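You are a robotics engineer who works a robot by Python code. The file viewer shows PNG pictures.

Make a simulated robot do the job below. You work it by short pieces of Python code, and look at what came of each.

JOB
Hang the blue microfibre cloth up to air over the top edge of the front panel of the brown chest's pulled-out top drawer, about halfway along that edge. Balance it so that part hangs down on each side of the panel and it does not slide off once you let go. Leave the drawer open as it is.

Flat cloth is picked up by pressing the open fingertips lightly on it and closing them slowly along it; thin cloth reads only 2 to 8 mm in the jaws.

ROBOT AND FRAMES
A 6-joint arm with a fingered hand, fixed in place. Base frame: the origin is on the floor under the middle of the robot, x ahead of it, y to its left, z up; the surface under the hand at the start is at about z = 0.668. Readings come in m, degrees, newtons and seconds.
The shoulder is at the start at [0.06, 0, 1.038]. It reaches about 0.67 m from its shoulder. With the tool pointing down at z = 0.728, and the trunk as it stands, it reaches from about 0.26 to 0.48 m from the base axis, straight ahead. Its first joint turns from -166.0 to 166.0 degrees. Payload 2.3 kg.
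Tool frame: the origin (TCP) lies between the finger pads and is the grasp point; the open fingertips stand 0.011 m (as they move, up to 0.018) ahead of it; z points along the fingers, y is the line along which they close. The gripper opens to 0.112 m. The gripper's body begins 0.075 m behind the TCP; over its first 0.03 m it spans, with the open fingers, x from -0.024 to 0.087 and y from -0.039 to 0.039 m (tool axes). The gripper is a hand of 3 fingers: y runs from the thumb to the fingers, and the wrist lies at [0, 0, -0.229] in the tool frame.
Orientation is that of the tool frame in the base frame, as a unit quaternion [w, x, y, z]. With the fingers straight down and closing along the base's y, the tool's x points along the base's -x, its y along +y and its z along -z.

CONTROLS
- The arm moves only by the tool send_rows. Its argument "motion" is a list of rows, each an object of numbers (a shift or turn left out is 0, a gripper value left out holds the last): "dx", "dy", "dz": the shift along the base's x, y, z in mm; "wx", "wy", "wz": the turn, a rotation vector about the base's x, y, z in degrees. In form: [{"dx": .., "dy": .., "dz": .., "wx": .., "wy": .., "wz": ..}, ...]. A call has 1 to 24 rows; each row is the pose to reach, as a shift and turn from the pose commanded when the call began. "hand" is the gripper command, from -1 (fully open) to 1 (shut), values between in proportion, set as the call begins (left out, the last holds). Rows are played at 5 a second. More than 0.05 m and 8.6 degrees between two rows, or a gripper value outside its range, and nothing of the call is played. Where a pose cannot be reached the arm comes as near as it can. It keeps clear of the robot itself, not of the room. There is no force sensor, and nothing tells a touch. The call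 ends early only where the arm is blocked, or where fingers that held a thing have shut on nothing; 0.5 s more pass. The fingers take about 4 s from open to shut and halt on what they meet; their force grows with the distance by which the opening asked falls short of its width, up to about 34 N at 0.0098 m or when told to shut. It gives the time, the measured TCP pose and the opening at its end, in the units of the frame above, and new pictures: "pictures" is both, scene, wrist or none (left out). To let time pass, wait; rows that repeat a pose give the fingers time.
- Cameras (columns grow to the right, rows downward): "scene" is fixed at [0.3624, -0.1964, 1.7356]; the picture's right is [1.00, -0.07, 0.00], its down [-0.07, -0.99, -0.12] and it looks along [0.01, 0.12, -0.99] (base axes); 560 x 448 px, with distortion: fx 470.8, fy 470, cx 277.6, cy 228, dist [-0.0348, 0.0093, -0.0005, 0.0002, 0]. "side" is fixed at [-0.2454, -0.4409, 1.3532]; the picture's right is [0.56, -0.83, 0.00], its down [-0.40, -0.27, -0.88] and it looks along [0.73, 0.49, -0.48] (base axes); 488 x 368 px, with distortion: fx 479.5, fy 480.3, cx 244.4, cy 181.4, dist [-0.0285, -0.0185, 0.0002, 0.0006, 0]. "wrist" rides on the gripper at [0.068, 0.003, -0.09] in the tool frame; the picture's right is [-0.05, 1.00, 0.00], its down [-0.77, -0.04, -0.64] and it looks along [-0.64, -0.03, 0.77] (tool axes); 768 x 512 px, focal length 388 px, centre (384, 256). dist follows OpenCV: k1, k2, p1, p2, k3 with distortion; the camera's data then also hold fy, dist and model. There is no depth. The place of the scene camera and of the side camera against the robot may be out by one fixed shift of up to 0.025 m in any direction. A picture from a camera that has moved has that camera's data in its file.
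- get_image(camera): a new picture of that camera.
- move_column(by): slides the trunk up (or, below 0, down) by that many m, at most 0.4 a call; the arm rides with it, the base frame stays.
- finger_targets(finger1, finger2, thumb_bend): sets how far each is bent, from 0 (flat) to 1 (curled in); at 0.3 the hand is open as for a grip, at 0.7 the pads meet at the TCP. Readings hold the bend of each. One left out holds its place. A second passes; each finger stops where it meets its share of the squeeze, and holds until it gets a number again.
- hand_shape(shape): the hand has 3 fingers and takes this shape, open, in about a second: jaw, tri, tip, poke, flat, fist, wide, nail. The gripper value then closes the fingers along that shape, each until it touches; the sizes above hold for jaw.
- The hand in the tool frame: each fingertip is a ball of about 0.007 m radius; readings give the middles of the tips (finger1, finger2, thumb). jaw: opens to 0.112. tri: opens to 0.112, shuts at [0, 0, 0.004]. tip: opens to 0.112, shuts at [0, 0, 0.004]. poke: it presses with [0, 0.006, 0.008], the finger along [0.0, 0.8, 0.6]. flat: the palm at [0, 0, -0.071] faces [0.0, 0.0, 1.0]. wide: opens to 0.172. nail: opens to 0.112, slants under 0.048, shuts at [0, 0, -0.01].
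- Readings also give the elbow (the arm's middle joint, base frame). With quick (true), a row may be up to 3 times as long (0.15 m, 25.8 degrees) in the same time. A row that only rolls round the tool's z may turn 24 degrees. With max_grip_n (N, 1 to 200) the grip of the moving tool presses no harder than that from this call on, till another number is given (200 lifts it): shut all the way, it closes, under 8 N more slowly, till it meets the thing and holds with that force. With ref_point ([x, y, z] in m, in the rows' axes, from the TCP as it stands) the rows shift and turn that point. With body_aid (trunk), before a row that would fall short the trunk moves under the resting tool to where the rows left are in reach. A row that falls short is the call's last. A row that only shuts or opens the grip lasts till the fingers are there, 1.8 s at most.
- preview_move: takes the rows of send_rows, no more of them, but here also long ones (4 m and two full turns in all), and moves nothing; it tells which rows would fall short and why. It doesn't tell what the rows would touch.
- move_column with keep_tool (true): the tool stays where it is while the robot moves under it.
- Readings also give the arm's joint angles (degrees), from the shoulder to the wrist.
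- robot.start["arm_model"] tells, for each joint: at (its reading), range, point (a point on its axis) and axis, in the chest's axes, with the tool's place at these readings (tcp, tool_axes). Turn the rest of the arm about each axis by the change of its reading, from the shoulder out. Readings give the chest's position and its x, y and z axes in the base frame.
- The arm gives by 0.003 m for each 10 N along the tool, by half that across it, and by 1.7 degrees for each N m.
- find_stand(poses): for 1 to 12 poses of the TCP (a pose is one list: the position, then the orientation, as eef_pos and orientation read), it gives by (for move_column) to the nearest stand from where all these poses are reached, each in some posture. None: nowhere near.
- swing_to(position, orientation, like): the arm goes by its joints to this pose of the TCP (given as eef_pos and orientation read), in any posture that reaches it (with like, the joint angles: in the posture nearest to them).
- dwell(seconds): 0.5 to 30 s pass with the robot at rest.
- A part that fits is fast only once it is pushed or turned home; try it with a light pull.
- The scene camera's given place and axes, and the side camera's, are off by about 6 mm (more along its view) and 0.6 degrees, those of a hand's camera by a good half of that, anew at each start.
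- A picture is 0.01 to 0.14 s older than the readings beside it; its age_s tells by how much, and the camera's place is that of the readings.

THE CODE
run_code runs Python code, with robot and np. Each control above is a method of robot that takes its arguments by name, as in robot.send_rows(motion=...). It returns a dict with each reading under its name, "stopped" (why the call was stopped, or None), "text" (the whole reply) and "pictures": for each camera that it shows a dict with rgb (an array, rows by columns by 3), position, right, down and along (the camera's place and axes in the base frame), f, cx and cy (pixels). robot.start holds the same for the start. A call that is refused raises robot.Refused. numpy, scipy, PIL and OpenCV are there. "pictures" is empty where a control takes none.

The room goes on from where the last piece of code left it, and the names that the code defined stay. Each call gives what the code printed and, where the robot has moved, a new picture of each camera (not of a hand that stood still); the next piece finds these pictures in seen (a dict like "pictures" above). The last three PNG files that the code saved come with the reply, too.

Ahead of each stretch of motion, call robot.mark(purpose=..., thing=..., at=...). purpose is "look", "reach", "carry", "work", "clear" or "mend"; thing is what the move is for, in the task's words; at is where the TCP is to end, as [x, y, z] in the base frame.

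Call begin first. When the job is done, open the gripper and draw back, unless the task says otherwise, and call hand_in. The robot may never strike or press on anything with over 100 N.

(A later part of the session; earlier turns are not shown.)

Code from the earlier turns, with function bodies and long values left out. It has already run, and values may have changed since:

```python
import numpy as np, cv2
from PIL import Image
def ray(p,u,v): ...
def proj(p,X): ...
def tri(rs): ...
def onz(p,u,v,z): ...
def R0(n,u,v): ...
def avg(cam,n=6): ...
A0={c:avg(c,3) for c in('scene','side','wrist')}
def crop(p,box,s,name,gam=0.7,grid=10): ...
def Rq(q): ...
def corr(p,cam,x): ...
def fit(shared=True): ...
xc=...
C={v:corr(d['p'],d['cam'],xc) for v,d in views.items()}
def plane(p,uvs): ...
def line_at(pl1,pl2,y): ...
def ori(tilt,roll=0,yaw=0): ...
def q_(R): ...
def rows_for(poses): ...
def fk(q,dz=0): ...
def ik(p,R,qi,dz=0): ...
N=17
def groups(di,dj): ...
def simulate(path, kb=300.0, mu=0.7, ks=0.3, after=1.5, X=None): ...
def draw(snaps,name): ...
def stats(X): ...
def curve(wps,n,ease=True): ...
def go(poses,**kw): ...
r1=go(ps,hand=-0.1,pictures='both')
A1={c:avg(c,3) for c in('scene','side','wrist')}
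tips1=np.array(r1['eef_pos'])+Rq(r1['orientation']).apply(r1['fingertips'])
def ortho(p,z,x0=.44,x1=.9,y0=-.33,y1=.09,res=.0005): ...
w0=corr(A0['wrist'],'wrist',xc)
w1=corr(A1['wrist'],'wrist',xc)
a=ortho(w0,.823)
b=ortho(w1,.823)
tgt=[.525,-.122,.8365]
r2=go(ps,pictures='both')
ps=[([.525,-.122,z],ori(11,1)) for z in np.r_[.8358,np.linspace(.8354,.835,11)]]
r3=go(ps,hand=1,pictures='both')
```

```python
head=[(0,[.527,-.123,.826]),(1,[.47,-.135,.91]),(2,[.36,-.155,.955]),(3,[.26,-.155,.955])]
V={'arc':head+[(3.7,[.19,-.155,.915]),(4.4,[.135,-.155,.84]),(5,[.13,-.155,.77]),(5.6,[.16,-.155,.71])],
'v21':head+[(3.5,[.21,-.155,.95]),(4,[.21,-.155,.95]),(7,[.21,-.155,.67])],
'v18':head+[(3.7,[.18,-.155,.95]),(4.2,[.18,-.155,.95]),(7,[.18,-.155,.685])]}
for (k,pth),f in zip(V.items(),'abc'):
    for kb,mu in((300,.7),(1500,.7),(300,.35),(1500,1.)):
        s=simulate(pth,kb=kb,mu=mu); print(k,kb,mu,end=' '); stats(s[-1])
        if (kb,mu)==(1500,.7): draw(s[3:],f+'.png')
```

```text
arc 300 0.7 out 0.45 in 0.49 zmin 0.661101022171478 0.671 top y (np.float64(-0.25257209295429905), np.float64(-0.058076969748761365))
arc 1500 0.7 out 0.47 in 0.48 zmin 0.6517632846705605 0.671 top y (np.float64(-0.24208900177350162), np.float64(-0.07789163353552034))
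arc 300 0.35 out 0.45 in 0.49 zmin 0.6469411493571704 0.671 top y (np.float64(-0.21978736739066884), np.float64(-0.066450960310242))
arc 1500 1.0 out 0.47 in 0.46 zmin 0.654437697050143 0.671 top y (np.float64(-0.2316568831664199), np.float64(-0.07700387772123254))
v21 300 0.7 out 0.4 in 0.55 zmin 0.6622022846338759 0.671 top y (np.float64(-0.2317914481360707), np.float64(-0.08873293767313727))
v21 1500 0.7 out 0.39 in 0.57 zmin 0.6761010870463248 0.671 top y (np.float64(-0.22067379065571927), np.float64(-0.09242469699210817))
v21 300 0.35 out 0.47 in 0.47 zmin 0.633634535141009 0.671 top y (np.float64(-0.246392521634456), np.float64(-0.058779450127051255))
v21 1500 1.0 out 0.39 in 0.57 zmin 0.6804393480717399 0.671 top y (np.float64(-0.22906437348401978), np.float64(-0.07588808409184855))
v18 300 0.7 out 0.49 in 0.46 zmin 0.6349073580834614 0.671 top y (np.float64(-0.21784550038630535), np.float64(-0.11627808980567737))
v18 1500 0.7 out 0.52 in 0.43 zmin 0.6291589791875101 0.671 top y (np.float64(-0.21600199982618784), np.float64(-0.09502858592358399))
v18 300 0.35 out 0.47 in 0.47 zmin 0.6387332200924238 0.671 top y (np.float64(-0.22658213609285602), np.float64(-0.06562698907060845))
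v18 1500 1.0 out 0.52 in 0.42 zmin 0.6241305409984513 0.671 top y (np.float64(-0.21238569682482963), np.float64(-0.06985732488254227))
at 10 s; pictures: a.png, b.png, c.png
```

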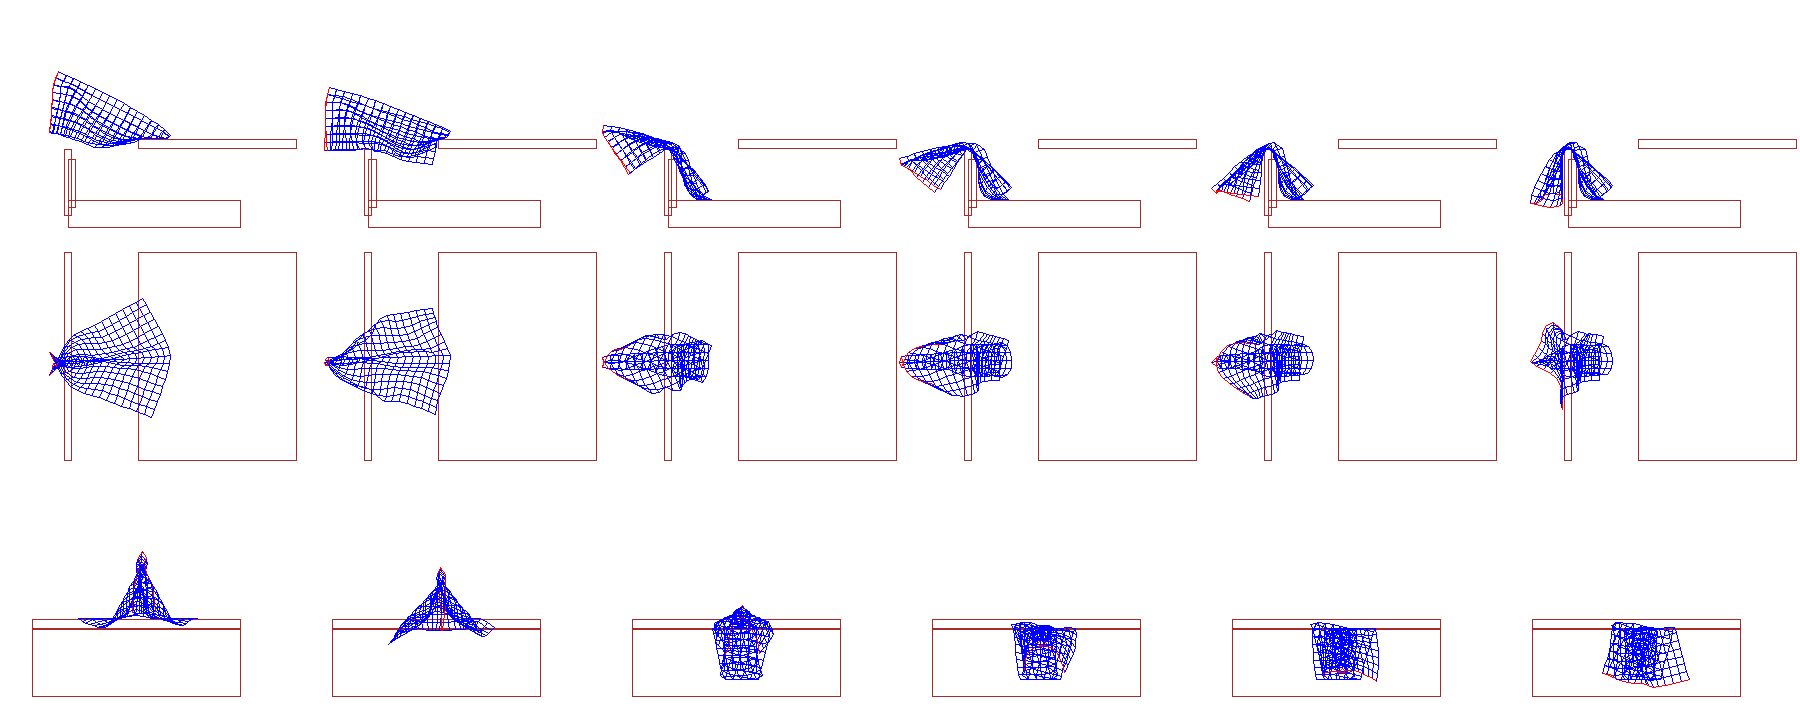

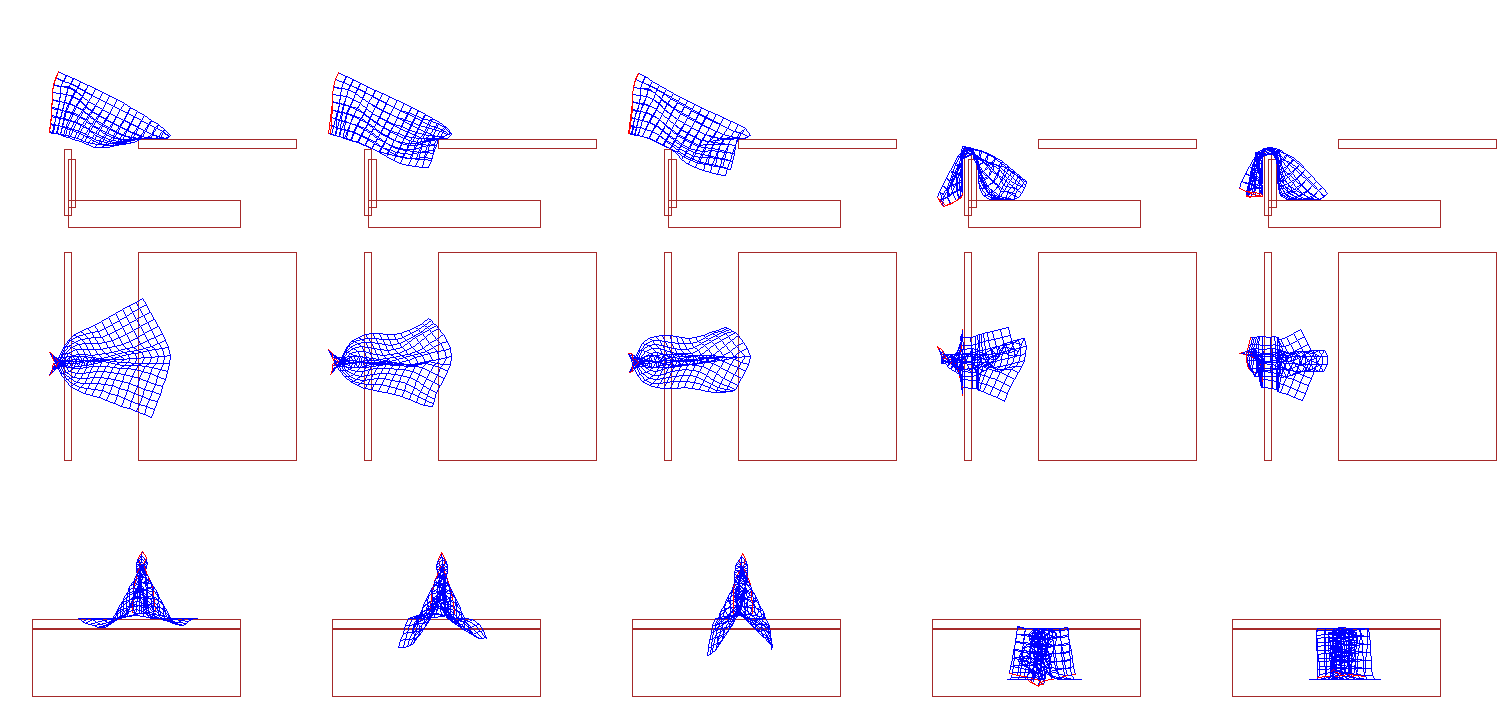

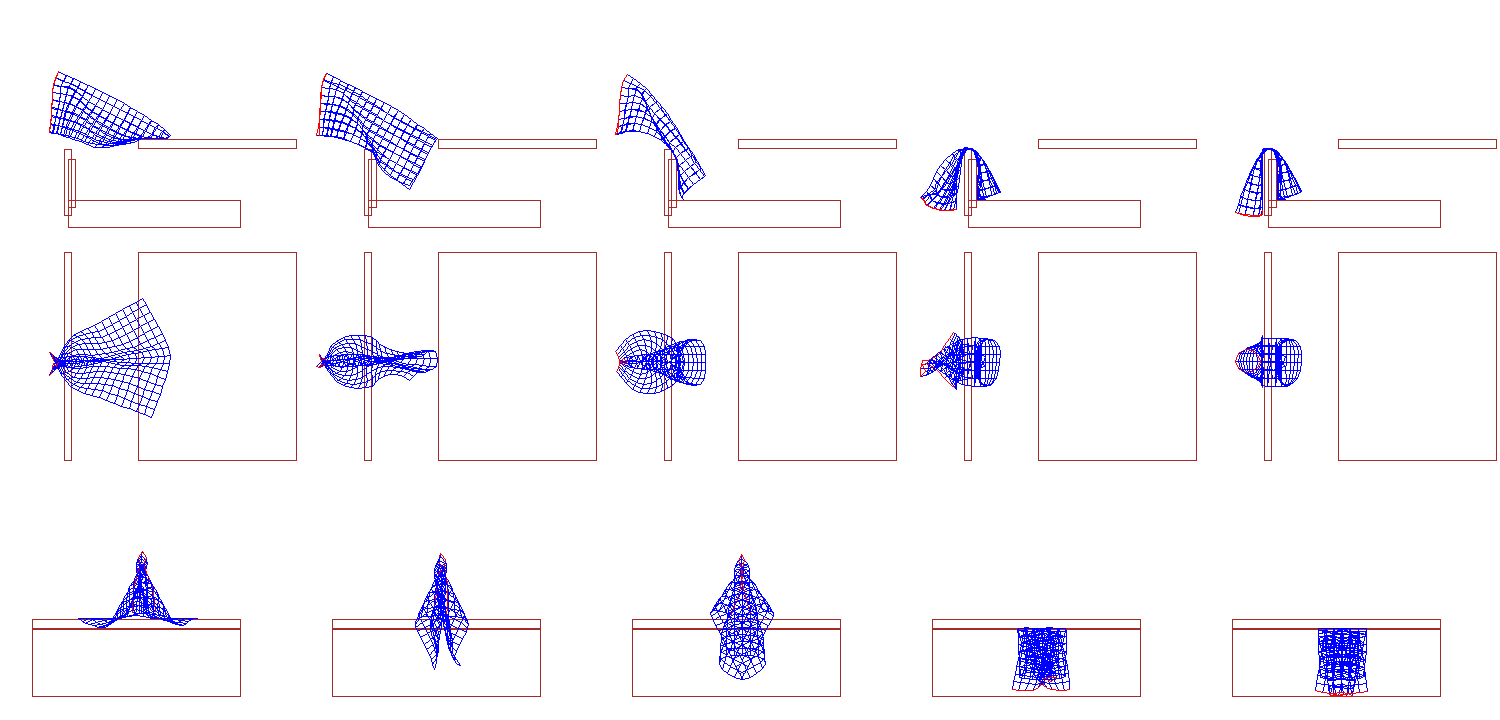

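```python
def segd(p,a,b):
    t=np.clip((p-a)@(b-a)/((b-a)@(b-a)),0,1); return np.linalg.norm(p-a-t*(b-a))
def chk(p,R,q,dz):
    q,e=ik(np.array(p),R,q,dz); js=fk(q,dz)[2]; cam=np.array(p)+R.apply([.078,0,-.095])
    print(dz,p,q.round(0),'err',round(e,1),'cam-col',round(segd(cam,js[0],js[1]),3),'cam-upper',round(segd(cam,js[1],js[3]),3),'elbow',js[3].round(2)); return q
for dz in(-.18,-.22,-.26):
    q=np.array(r3['joint angles'])
    for p,t,yw in(([.35,-.15,.95],20,0),([.26,-.155,.95],15,-8),([.19,-.155,.915],10,-18),([.135,-.16,.84],5,-22),([.13,-.16,.77],0,-22),([.16,-.16,.71],0,-15)):
        q=chk(p,ori(t,0,yw),q,dz)
```

```text
-0.18 [0.35, -0.15, 0.95] [  35.    9.    0.   66.  -23.  108. -159.] err 0.0 cam-col 0.284 cam-upper 0.186 elbow [ 0.11 -0.04  1.08]
-0.18 [0.26, -0.155, 0.95] [  46.   -6.    0.   81.  -28.  113. -164.] err 0.0 cam-col 0.239 cam-upper 0.169 elbow [ 0.07 -0.    1.09]
-0.18 [0.19, -0.155, 0.915] [  57.  -16.    0.  100.  -28.  108. -163.] err 0.0 cam-col 0.192 cam-upper 0.153 elbow [0.04 0.03 1.09]
-0.18 [0.135, -0.16, 0.84] [  70.  -20.    0.  122.  -22.   88. -165.] err 0.0 cam-col 0.147 cam-upper 0.14 elbow [0.04 0.05 1.08]
-0.18 [0.13, -0.16, 0.77] [  67.  -12.    0.  135.  -18.   67. -153.] err 0.0 cam-col 0.132 cam-upper 0.132 elbow [0.05 0.02 1.09]
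-0.18 [0.16, -0.16, 0.71] [  58.    1.    0.  140.  -12.   44. -145.] err 0.0 cam-col 0.143 cam-upper 0.153 elbow [ 0.08 -0.03  1.09]
-0.22 [0.35, -0.15, 0.95] [  35.   17.    0.   41.  -37.  133. -170.] err 0.0 cam-col 0.308 cam-upper 0.142 elbow [ 0.14 -0.06  1.03]
-0.22 [0.26, -0.155, 0.95] [  46.   -1.    0.   64.  -39.  131. -172.] err 1.4 cam-col 0.268 cam-upper 0.149 elbow [ 0.08 -0.02  1.05]
-0.22 [0.19, -0.155, 0.915] [  57.  -13.    0.   85.  -37.  124. -171.] err 0.0 cam-col 0.222 cam-upper 0.149 elbow [0.05 0.02 1.05]
-0.22 [0.135, -0.16, 0.84] [  70.  -20.    0.  111.  -28.  103. -170.] err 0.0 cam-col 0.169 cam-upper 0.148 elbow [0.04 0.05 1.04]
-0.22 [0.13, -0.16, 0.77] [  67.  -15.    0.  127.  -23.   82. -158.] err 0.0 cam-col 0.14 cam-upper 0.137 elbow [0.05 0.03 1.05]
-0.22 [0.16, -0.16, 0.71] [  58.   -6.    0.  135.  -16.   59. -149.] err 0.0 cam-col 0.143 cam-upper 0.144 elbow [ 0.06 -0.    1.05]
-0.26 [0.35, -0.15, 0.95] [  35.   18.    0.   31.  -42.  141. -172.] err 12.7 cam-col 0.334 cam-upper 0.143 elbow [ 0.14 -0.06  0.99]
-0.26 [0.26, -0.155, 0.95] [  43.   -0.    0.   54.  -45.  139. -172.] err 10.7 cam-col 0.3 cam-upper 0.146 elbow [ 0.08 -0.02  1.01]
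-0.26 [0.19, -0.155, 0.915] [  53.  -11.    0.   73.  -47.  135. -172.] err 8.7 cam-col 0.255 cam-upper 0.146 elbow [0.05 0.01 1.01]
-0.26 [0.135, -0.16, 0.84] [  67.  -18.    0.  100.  -36.  116. -172.] err 3.4 cam-col 0.198 cam-upper 0.153 elbow [0.04 0.04 1.  ]
-0.26 [0.13, -0.16, 0.77] [  67.  -17.    0.  117.  -29.   96. -163.] err 0.0 cam-col 0.158 cam-upper 0.144 elbow [0.05 0.04 1.01]
-0.26 [0.16, -0.16, 0.71] [  58.  -10.    0.  128.  -21.   74. -154.] err 0.0 cam-col 0.146 cam-upper 0.144 elbow [0.05 0.01 1.01]
at 10 s; pictures: none, as the robot has not moved
```

```python
tgt=[.35,-.152,.95]
ps=curve([([.512,-.126,.87],ori(12,.5)),([.45,-.142,.922],ori(16,0,-2)),(tgt,ori(20,0,-4))],16)
print(robot.preview_move(motion=rows_for(ps))['text'])
robot.mark(purpose='carry',thing='blue microfibre cloth',at=tgt)
r4=go(ps,pictures='both')
crop(avg('side',2),(150,40,488,368),4,'a.png')
crop(avg('scene',2),(170,120,500,380),4,'b.png')
```

```text
every row is in reach
fingertips at the last pose, as now bent (base frame): [[0.343, -0.143, 0.942], [0.362, -0.146, 0.948], [0.352, -0.16, 0.946]]
clock: 13.8
eef_pos: [0.351, -0.1547, 0.9494]
orientation: [0.17, 0.034, 0.985, -0.007]
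grip_width: 0.0002
shape: jaw
bend: [0.68, 0.69, 0.7]
fingertips: [[0.0095, 0.0109, 0.003], [-0.0096, 0.0081, 0.0054], [-0.0003, -0.0066, 0.0047]]
joint angles: [34.7, 10.3, 0.0, 113.8, 3.3, 46.5, -143.3]
elbow: [0.1184, -0.039, 1.2586]
joints allow a turn about the tool's z of: [310.0, -30.0]
trunk travel left (down, up): [-0.393, 0.197]
chest position: [-0.0006, 0.0019, 1.0381]
chest axes: [[1.0, 0.0, 0.0006], [0.0, 1.0, -0.0007], [-0.0006, 0.0007, 1.0]]
at 15 s; pictures: scene, wrist, side, a.png, b.png
```

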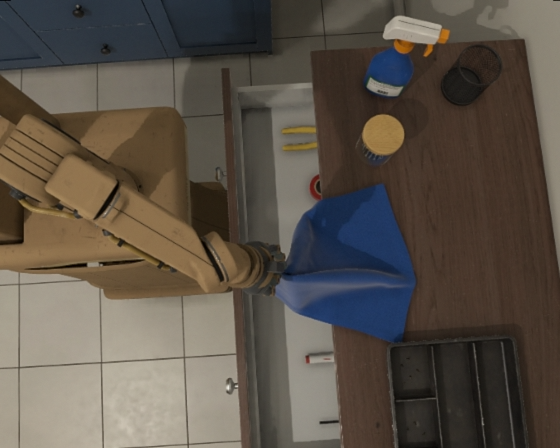

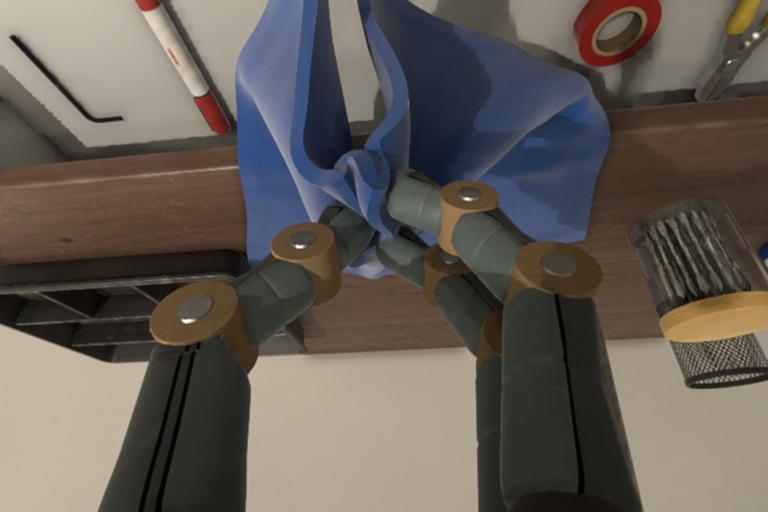

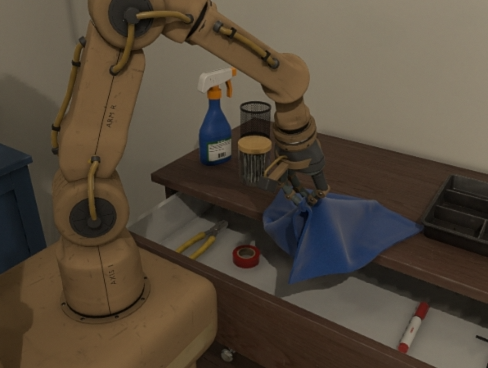

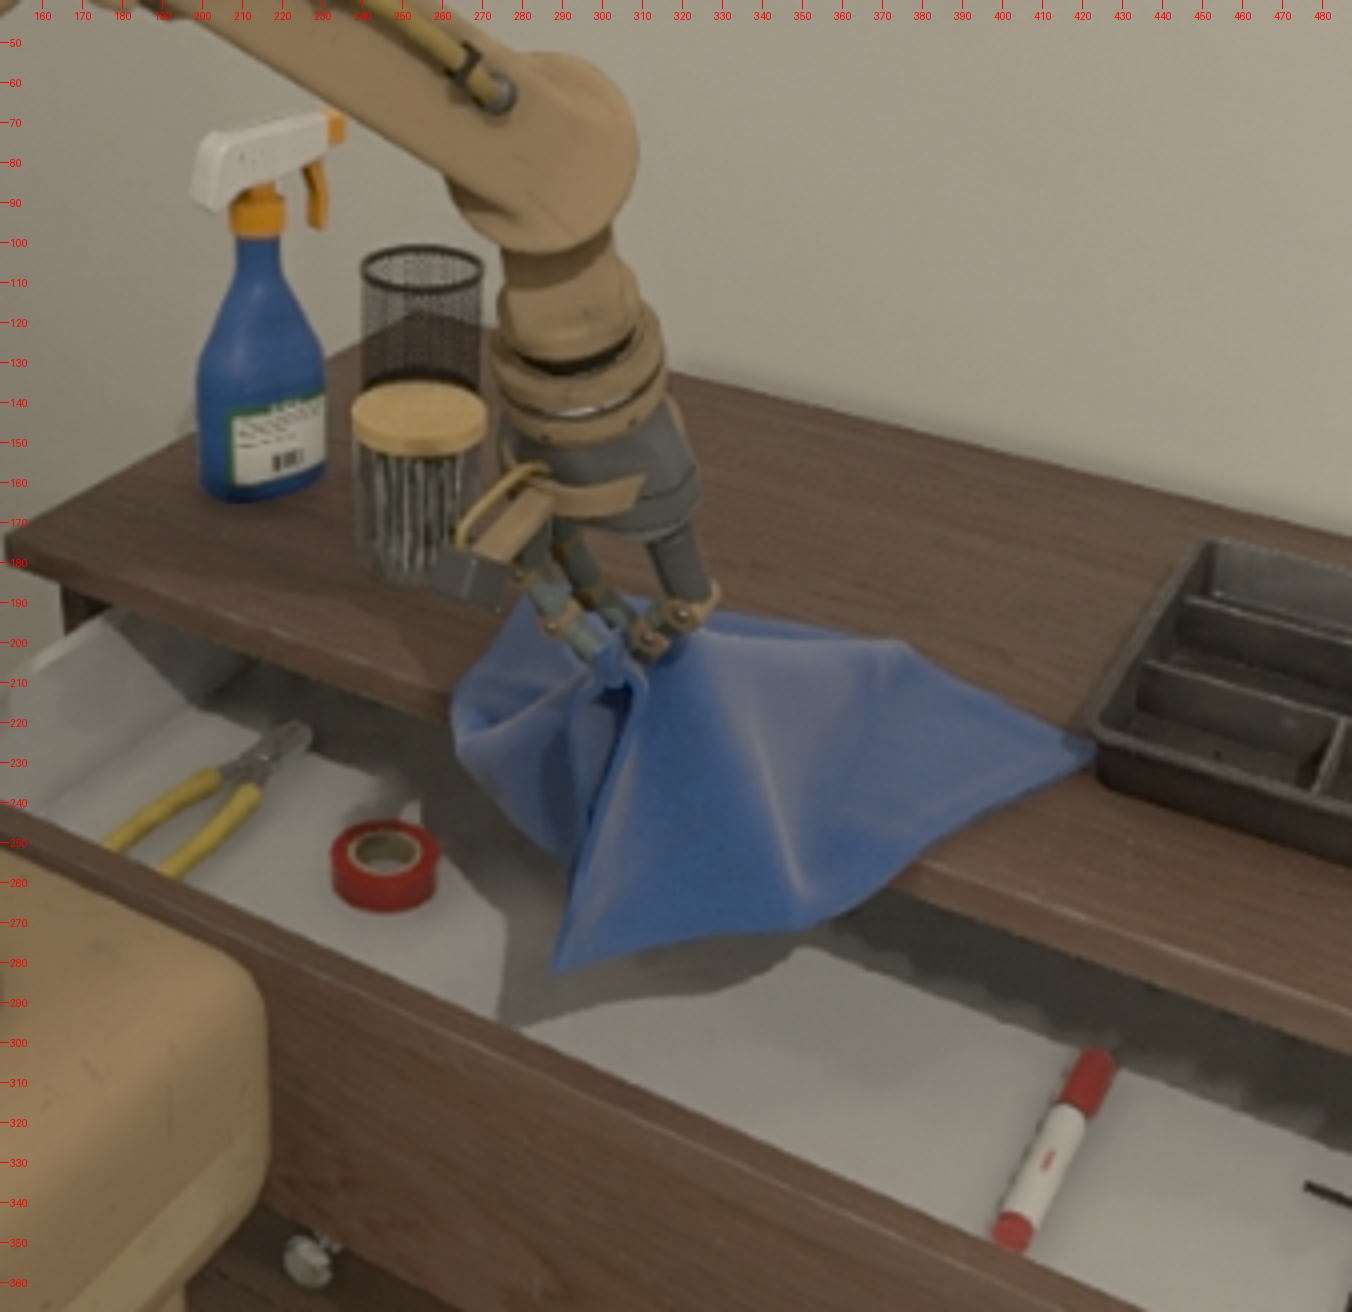

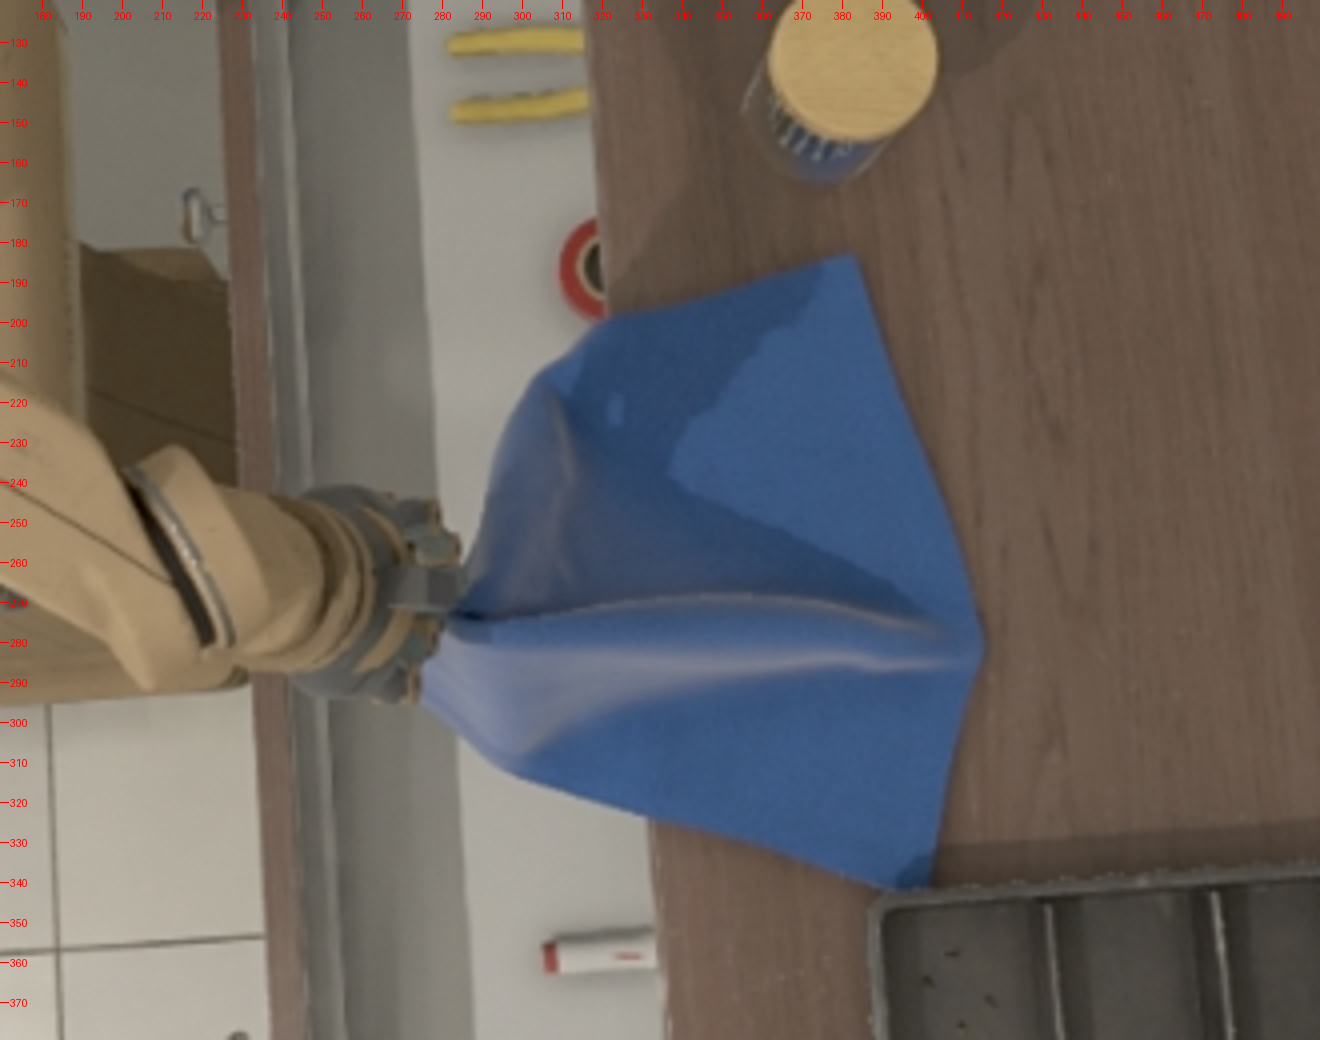

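```python
o,d=ray(C['side'],288,282)
for y in(-.145,-.16,-.175): print(o+d*(y-o[1])/d[1])
head=[(0,[.527,-.123,.826]),(.7,[.512,-.126,.865]),(1.5,[.45,-.142,.917]),(2.7,[.353,-.153,.945]),(3.5,[.353,-.153,.945])]
def tp(pts,v):
    out=list(head)
    for p in pts:
        p=[p[0],-.153,p[1]]; out.append((out[-1][0]+np.linalg.norm(np.subtract(p,out[-1][1]))/v,p))
    out.append((out[-1][0]+.7,out[-1][1]))
    return out
V={'hi':[(.26,.945),(.19,.915),(.135,.84),(.13,.77),(.15,.72)],
'mid':[(.275,.94),(.22,.89),(.17,.83),(.135,.78),(.14,.73)],
'low':[(.28,.94),(.24,.88),(.21,.82),(.165,.78),(.135,.735)]}
def width(X):
    Y=X.reshape(N,N,3); return [round(float(np.ptp(Y[i,:,1])),2) for i in(0,4,8,12,16)]
for (k,pts),f in zip(V.items(),'abc'):
    for kb,mu,v in((600,.6,.12),(1200,.8,.12),(600,.6,.2),(1200,.8,.2)):
        s=simulate(tp(pts,v),kb=kb,mu=mu,after=1.); print(k,kb,mu,v,width(s[-1]),(s[-1][:,0]<.26).mean().round(2))
        if (kb,v)==(600,.12): draw(s[5:9]+s[-2:],f+'.png')
```

```text
[ 0.3176 -0.145   0.7963]
[ 0.2881 -0.16    0.8244]
[ 0.2586 -0.175   0.8525]
hi 600 0.6 0.12 [0.22, 0.17, 0.12, 0.1, 0.12] 0.45
hi 1200 0.8 0.12 [0.24, 0.18, 0.11, 0.11, 0.14] 0.45
hi 600 0.6 0.2 [0.22, 0.17, 0.11, 0.11, 0.13] 0.45
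hi 1200 0.8 0.2 [0.24, 0.18, 0.12, 0.1, 0.12] 0.45
mid 600 0.6 0.12 [0.16, 0.17, 0.22, 0.24, 0.24] 0.37
mid 1200 0.8 0.12 [0.11, 0.15, 0.18, 0.17, 0.16] 0.4
mid 600 0.6 0.2 [0.12, 0.17, 0.22, 0.23, 0.24] 0.45
mid 1200 0.8 0.2 [0.16, 0.17, 0.18, 0.17, 0.17] 0.44
low 600 0.6 0.12 [0.19, 0.19, 0.19, 0.17, 0.16] 0.43
low 1200 0.8 0.12 [0.26, 0.23, 0.19, 0.15, 0.15] 0.45
low 600 0.6 0.2 [0.1, 0.14, 0.18, 0.19, 0.2] 0.37
low 1200 0.8 0.2 [0.15, 0.15, 0.14, 0.1, 0.11] 0.36
at 15 s; pictures: a.png, b.png, c.png
```

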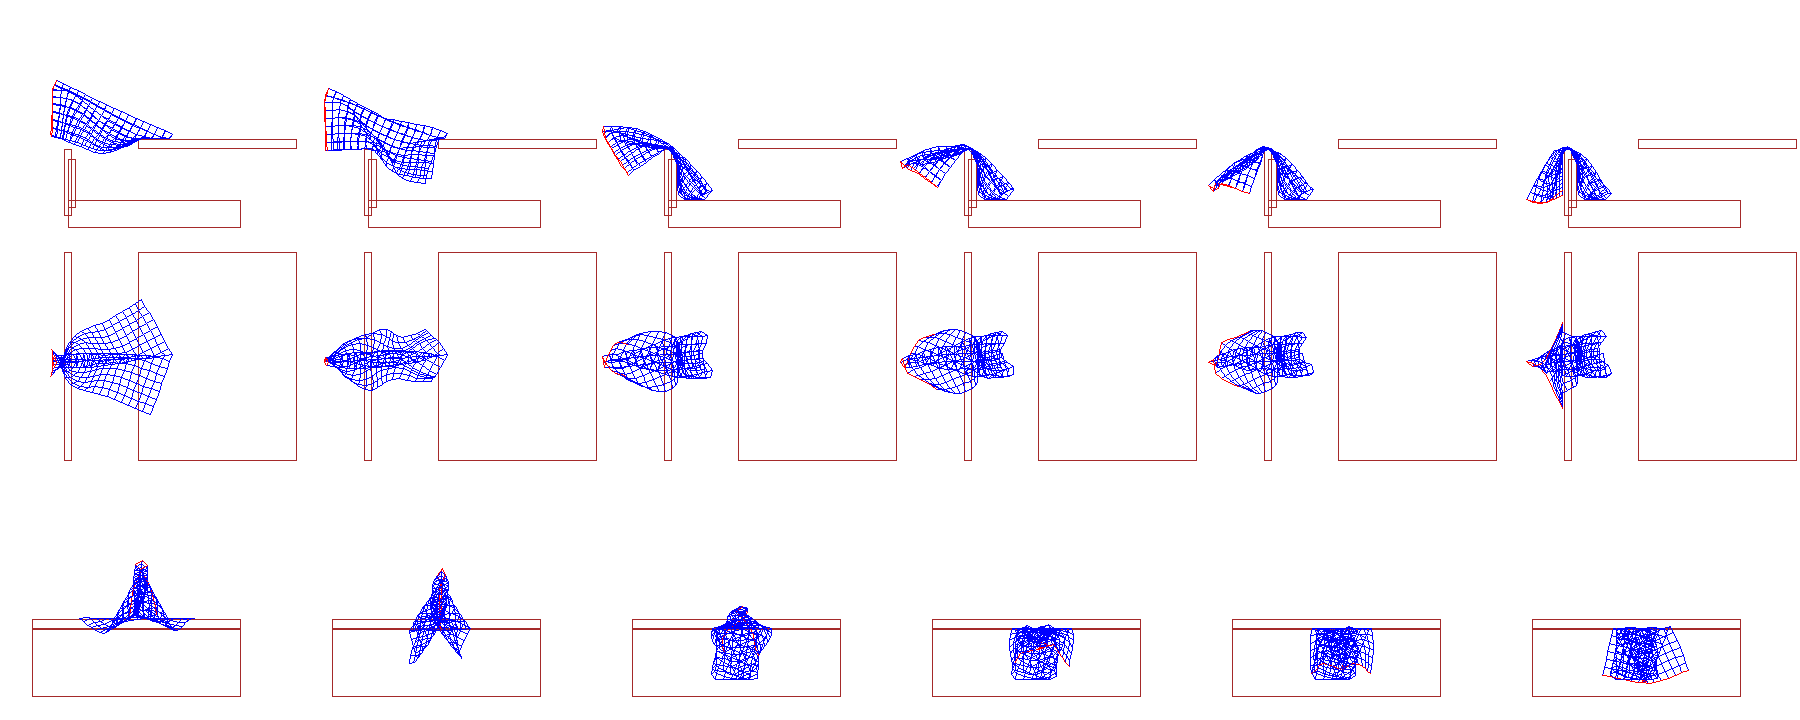

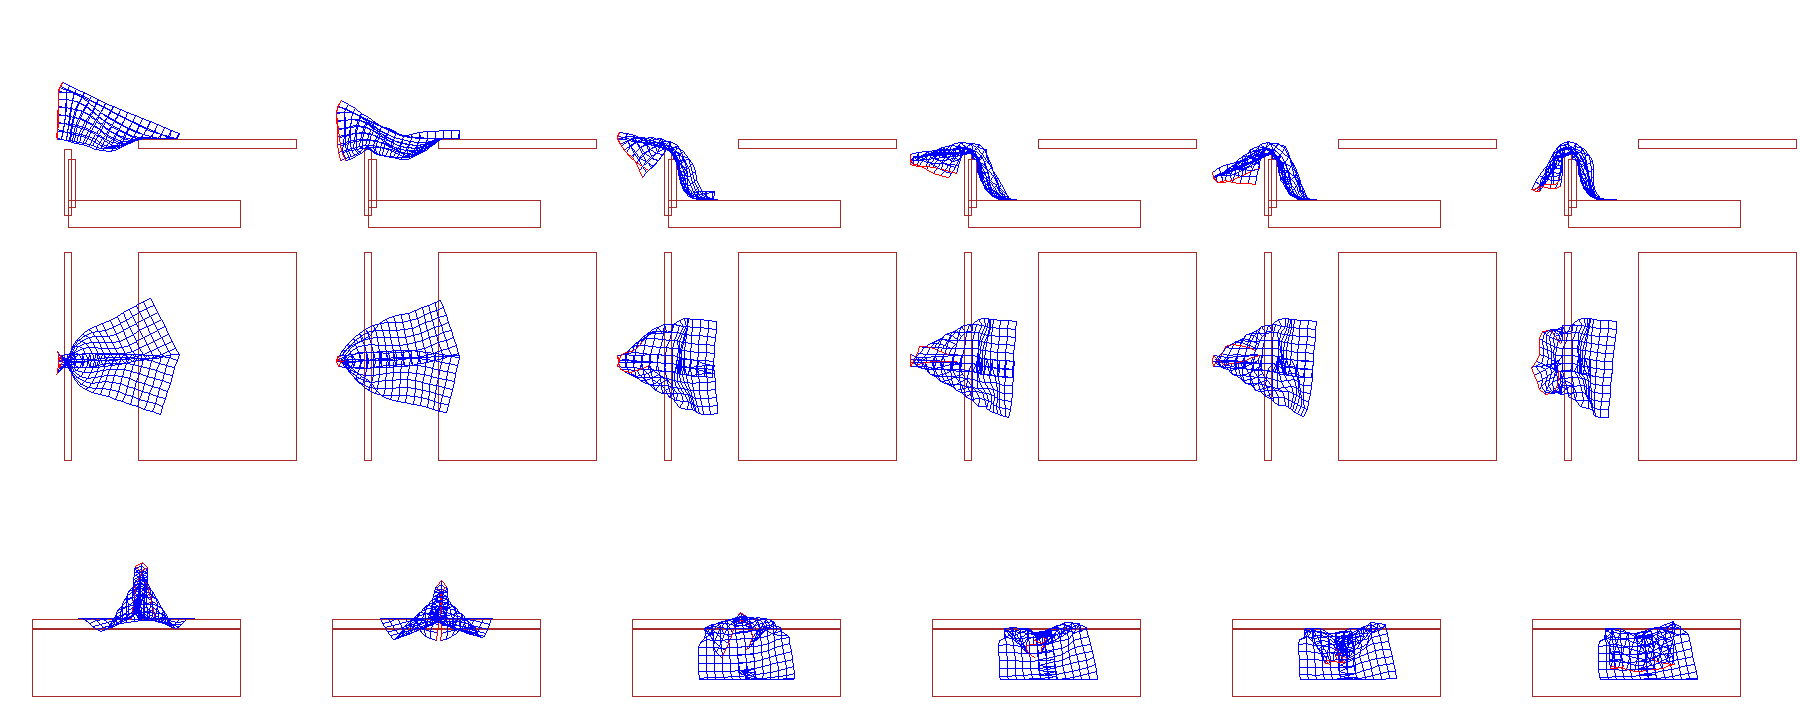

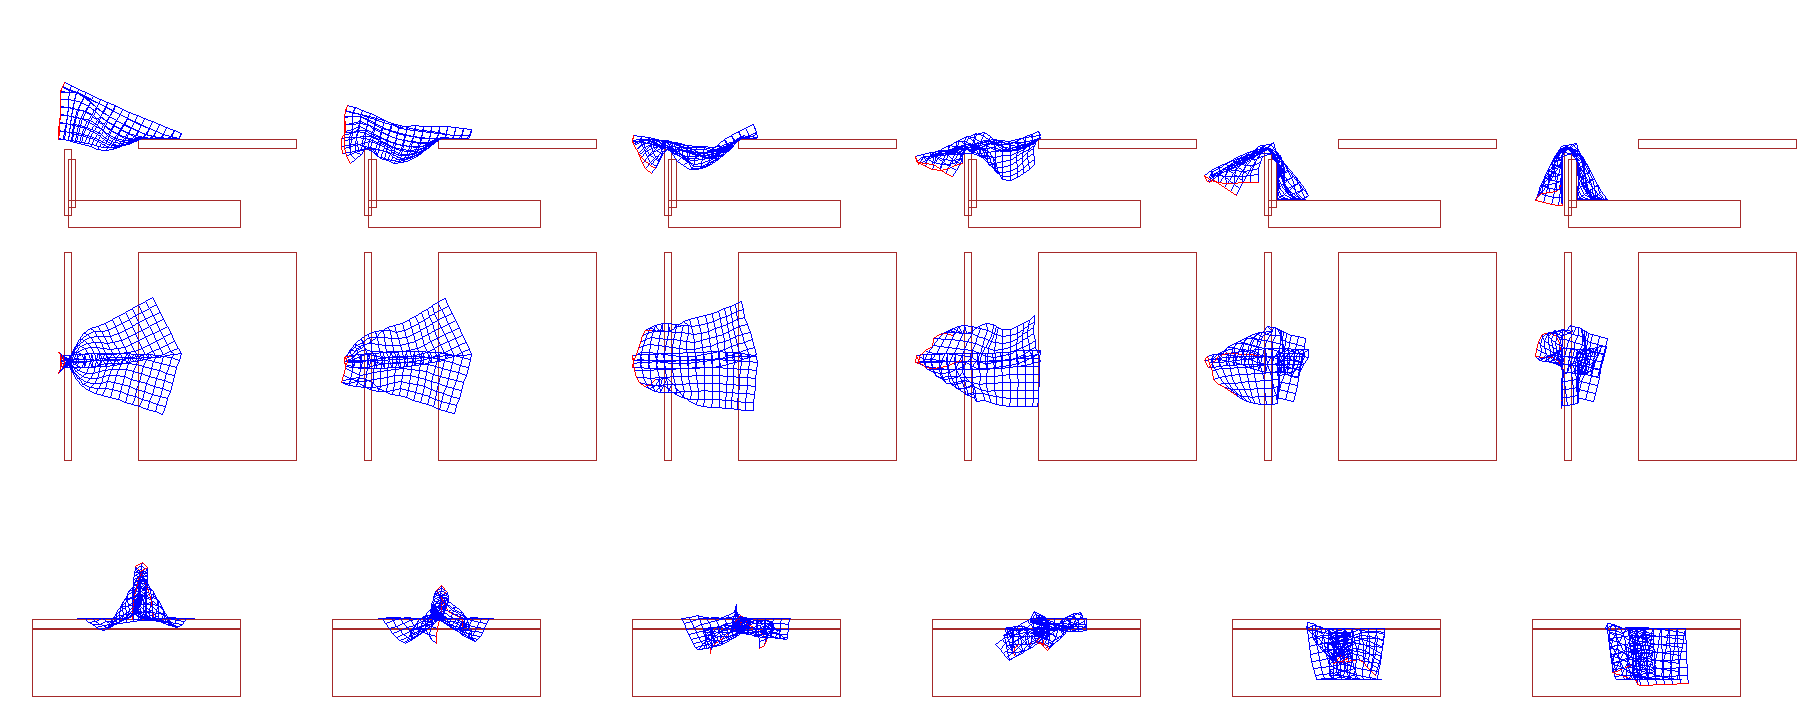

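```python
robot.mark(purpose='carry',thing='blue microfibre cloth',at=[.35,-.152,.95])
r5=robot.move_column(by=-0.21,keep_tool=True); print(r5['text'])
```

```text
clock: 18.6
eef_pos: [0.3513, -0.1533, 0.9486]
orientation: [0.174, 0.033, 0.984, -0.007]
grip_width: 0.0002
shape: jaw
bend: [0.68, 0.69, 0.7]
fingertips: [[0.0095, 0.0109, 0.003], [-0.0096, 0.0081, 0.0054], [-0.0003, -0.0066, 0.0047]]
joint angles: [34.7, 14.2, 0.0, 49.0, -32.6, 123.3, -160.5]
elbow: [0.1282, -0.0508, 1.0415]
trunk travel left (down, up): [-0.183, 0.407]
chest position: [-0.0009, 0.0009, 0.8287]
chest axes: [[1.0, 0.0, 0.0005], [0.0, 1.0, -0.0007], [-0.0005, 0.0007, 1.0]]
at 19 s; pictures: scene, wrist, side
```

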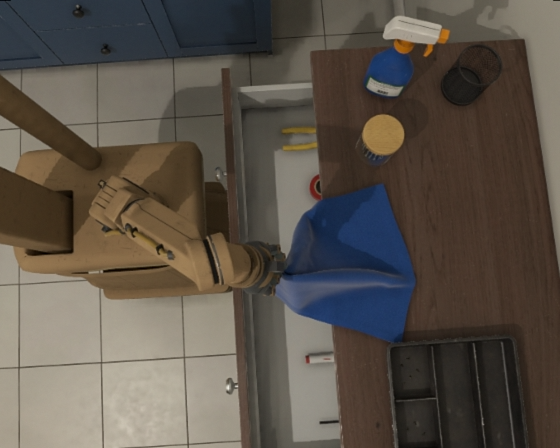

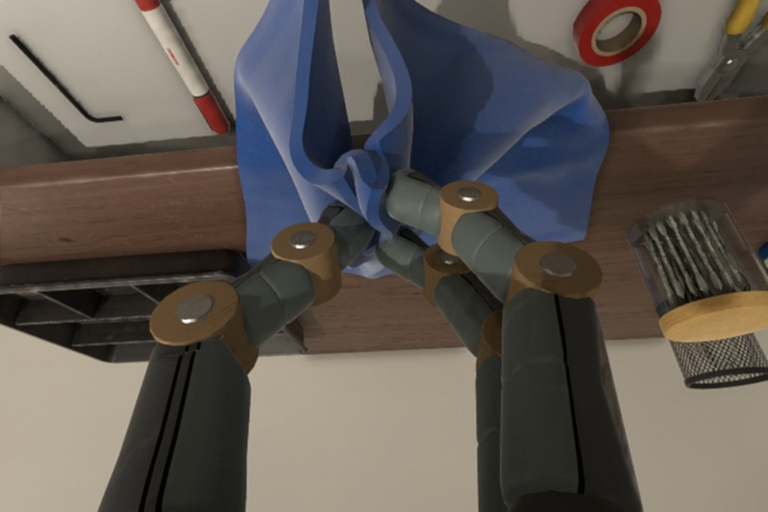

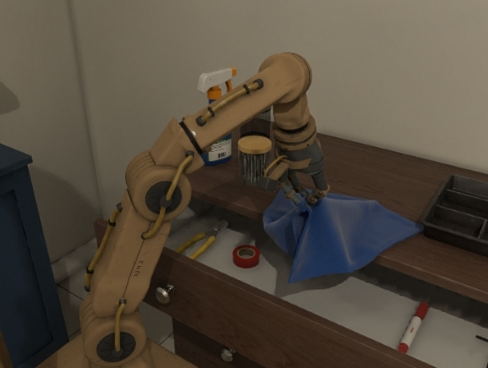

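```python
wps=[([.28,-.152,.95],ori(17,0,-8)),([.22,-.152,.897],ori(13,0,-13)),([.172,-.153,.838],ori(7,0,-16)),([.14,-.154,.79],ori(2,0,-17))]
ps=curve(wps,15)
q=np.array(r5['joint angles'])
for p,R in ps: q=chk(p.round(3),R,q,-.2094)
print(robot.preview_move(motion=rows_for(ps))['text'])
print(robot.preview_move(motion=rows_for(ps+[([.135,-.154,.75],ori(0,0,-15)),([.15,-.154,.715],ori(0,0,-10))]))['text'])
print([onz(C['scene'],*uv,.67) for uv in[(200,150),(203,200),(100,268),(150,265)]])
```

```text
-0.2094 [ 0.341 -0.152  0.951] [  36.   12.    0.   52.  -32.  123. -161.] err 0.0 cam-col 0.294 cam-upper 0.156 elbow [ 0.12 -0.04  1.05]
-0.2094 [ 0.327 -0.152  0.953] [  37.    9.    0.   55.  -33.  123. -162.] err 0.0 cam-col 0.288 cam-upper 0.156 elbow [ 0.11 -0.04  1.05]
-0.2094 [ 0.309 -0.152  0.954] [  39.    5.    0.   59.  -33.  124. -163.] err 0.0 cam-col 0.279 cam-upper 0.156 elbow [ 0.1  -0.03  1.05]
-0.2094 [ 0.29  -0.152  0.953] [  42.    2.    0.   64.  -33.  124. -165.] err 0.0 cam-col 0.27 cam-upper 0.157 elbow [ 0.09 -0.02  1.06]
-0.2094 [ 0.271 -0.152  0.946] [  44.   -2.    0.   70.  -32.  122. -165.] err 0.0 cam-col 0.257 cam-upper 0.159 elbow [ 0.07 -0.01  1.06]
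-0.2094 [ 0.252 -0.152  0.932] [  47.   -7.    0.   79.  -30.  117. -164.] err 0.0 cam-col 0.24 cam-upper 0.162 elbow [ 0.06 -0.    1.06]
-0.2094 [ 0.234 -0.152  0.914] [  50.  -11.    0.   88.  -28.  112. -164.] err 0.0 cam-col 0.221 cam-upper 0.163 elbow [0.05 0.01 1.06]
-0.2094 [ 0.217 -0.152  0.894] [  53.  -14.    0.   96.  -26.  107. -163.] err 0.0 cam-col 0.202 cam-upper 0.16 elbow [0.04 0.02 1.06]
-0.2094 [ 0.201 -0.152  0.874] [  55.  -16.    0.  103.  -25.  103. -163.] err 0.0 cam-col 0.187 cam-upper 0.156 elbow [0.04 0.03 1.06]
-0.2094 [ 0.186 -0.153  0.856] [  58.  -17.    0.  108.  -24.   99. -163.] err 0.0 cam-col 0.174 cam-upper 0.152 elbow [0.04 0.03 1.06]
-0.2094 [ 0.173 -0.153  0.839] [  60.  -18.    0.  114.  -24.   95. -163.] err 0.0 cam-col 0.163 cam-upper 0.147 elbow [0.04 0.04 1.06]
-0.2094 [ 0.161 -0.153  0.823] [  62.  -19.    0.  118.  -23.   92. -163.] err 0.0 cam-col 0.154 cam-upper 0.144 elbow [0.04 0.04 1.06]
-0.2094 [ 0.152 -0.154  0.809] [  63.  -18.    0.  121.  -23.   88. -163.] err 0.0 cam-col 0.149 cam-upper 0.142 elbow [0.04 0.04 1.06]
-0.2094 [ 0.145 -0.154  0.798] [  64.  -18.    0.  124.  -23.   86. -163.] err 0.0 cam-col 0.145 cam-upper 0.14 elbow [0.04 0.04 1.06]
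-0.2094 [ 0.14  -0.154  0.79 ] [  65.  -18.    0.  126.  -23.   84. -162.] err 0.0 cam-col 0.142 cam-upper 0.139 elbow [0.04 0.04 1.06]
every row is in reach
fingertips at the last pose, as now bent (base frame): [[0.135, -0.143, 0.785], [0.153, -0.151, 0.784], [0.139, -0.162, 0.785]]
every row is in reach
fingertips at the last pose, as now bent (base frame): [[0.143, -0.144, 0.71], [0.163, -0.149, 0.709], [0.15, -0.163, 0.71]]
[array([0.1922, 0.1485, 0.67  ]), array([0.1934, 0.0301, 0.67  ]), array([-0.0463, -0.1089,  0.67  ]), array([ 0.067 , -0.1099,  0.67  ])]
at 19 s; pictures: scene, wrist, side
```

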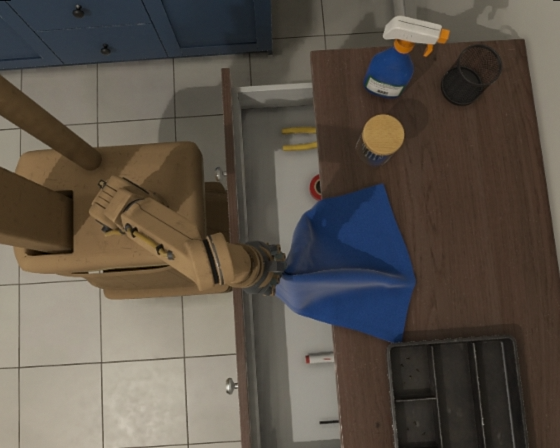

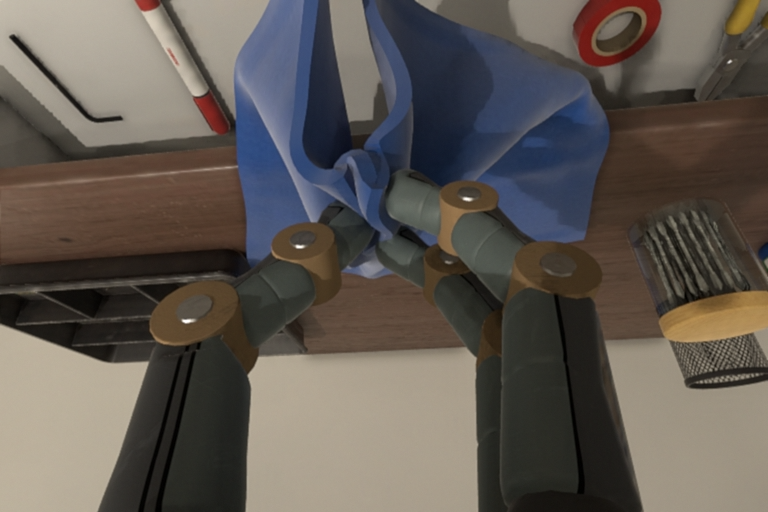

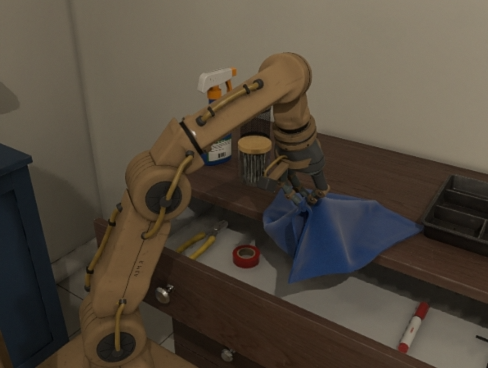

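```python
robot.mark(purpose='carry',thing='blue microfibre cloth',at=wps[-1][0])
r6=go(ps,pictures='both')
crop(avg('side',2),(150,120,488,368),4,'a.png')
crop(avg('scene',2),(110,160,400,390),5,'b.png')
```

```text
clock: 22.2
eef_pos: [0.1399, -0.1542, 0.7883]
orientation: [0.019, 0.147, 0.989, 0.0]
grip_width: 0.0005
shape: jaw
bend: [0.68, 0.69, 0.7]
fingertips: [[0.0095, 0.0109, 0.003], [-0.0096, 0.0081, 0.0054], [-0.0008, -0.0056, 0.0042]]
joint angles: [64.9, -17.2, 0.0, 125.7, -22.2, 83.4, -162.5]
elbow: [0.0423, 0.0342, 1.0562]
joints allow a turn about the tool's z of: [330.0, -10.0]
trunk travel left (down, up): [-0.183, 0.407]
chest position: [-0.0013, 0.001, 0.8289]
chest axes: [[1.0, 0.0, 0.001], [0.0, 1.0, -0.0009], [-0.001, 0.0009, 1.0]]
at 23 s; pictures: scene, wrist, side, a.png, b.png
```

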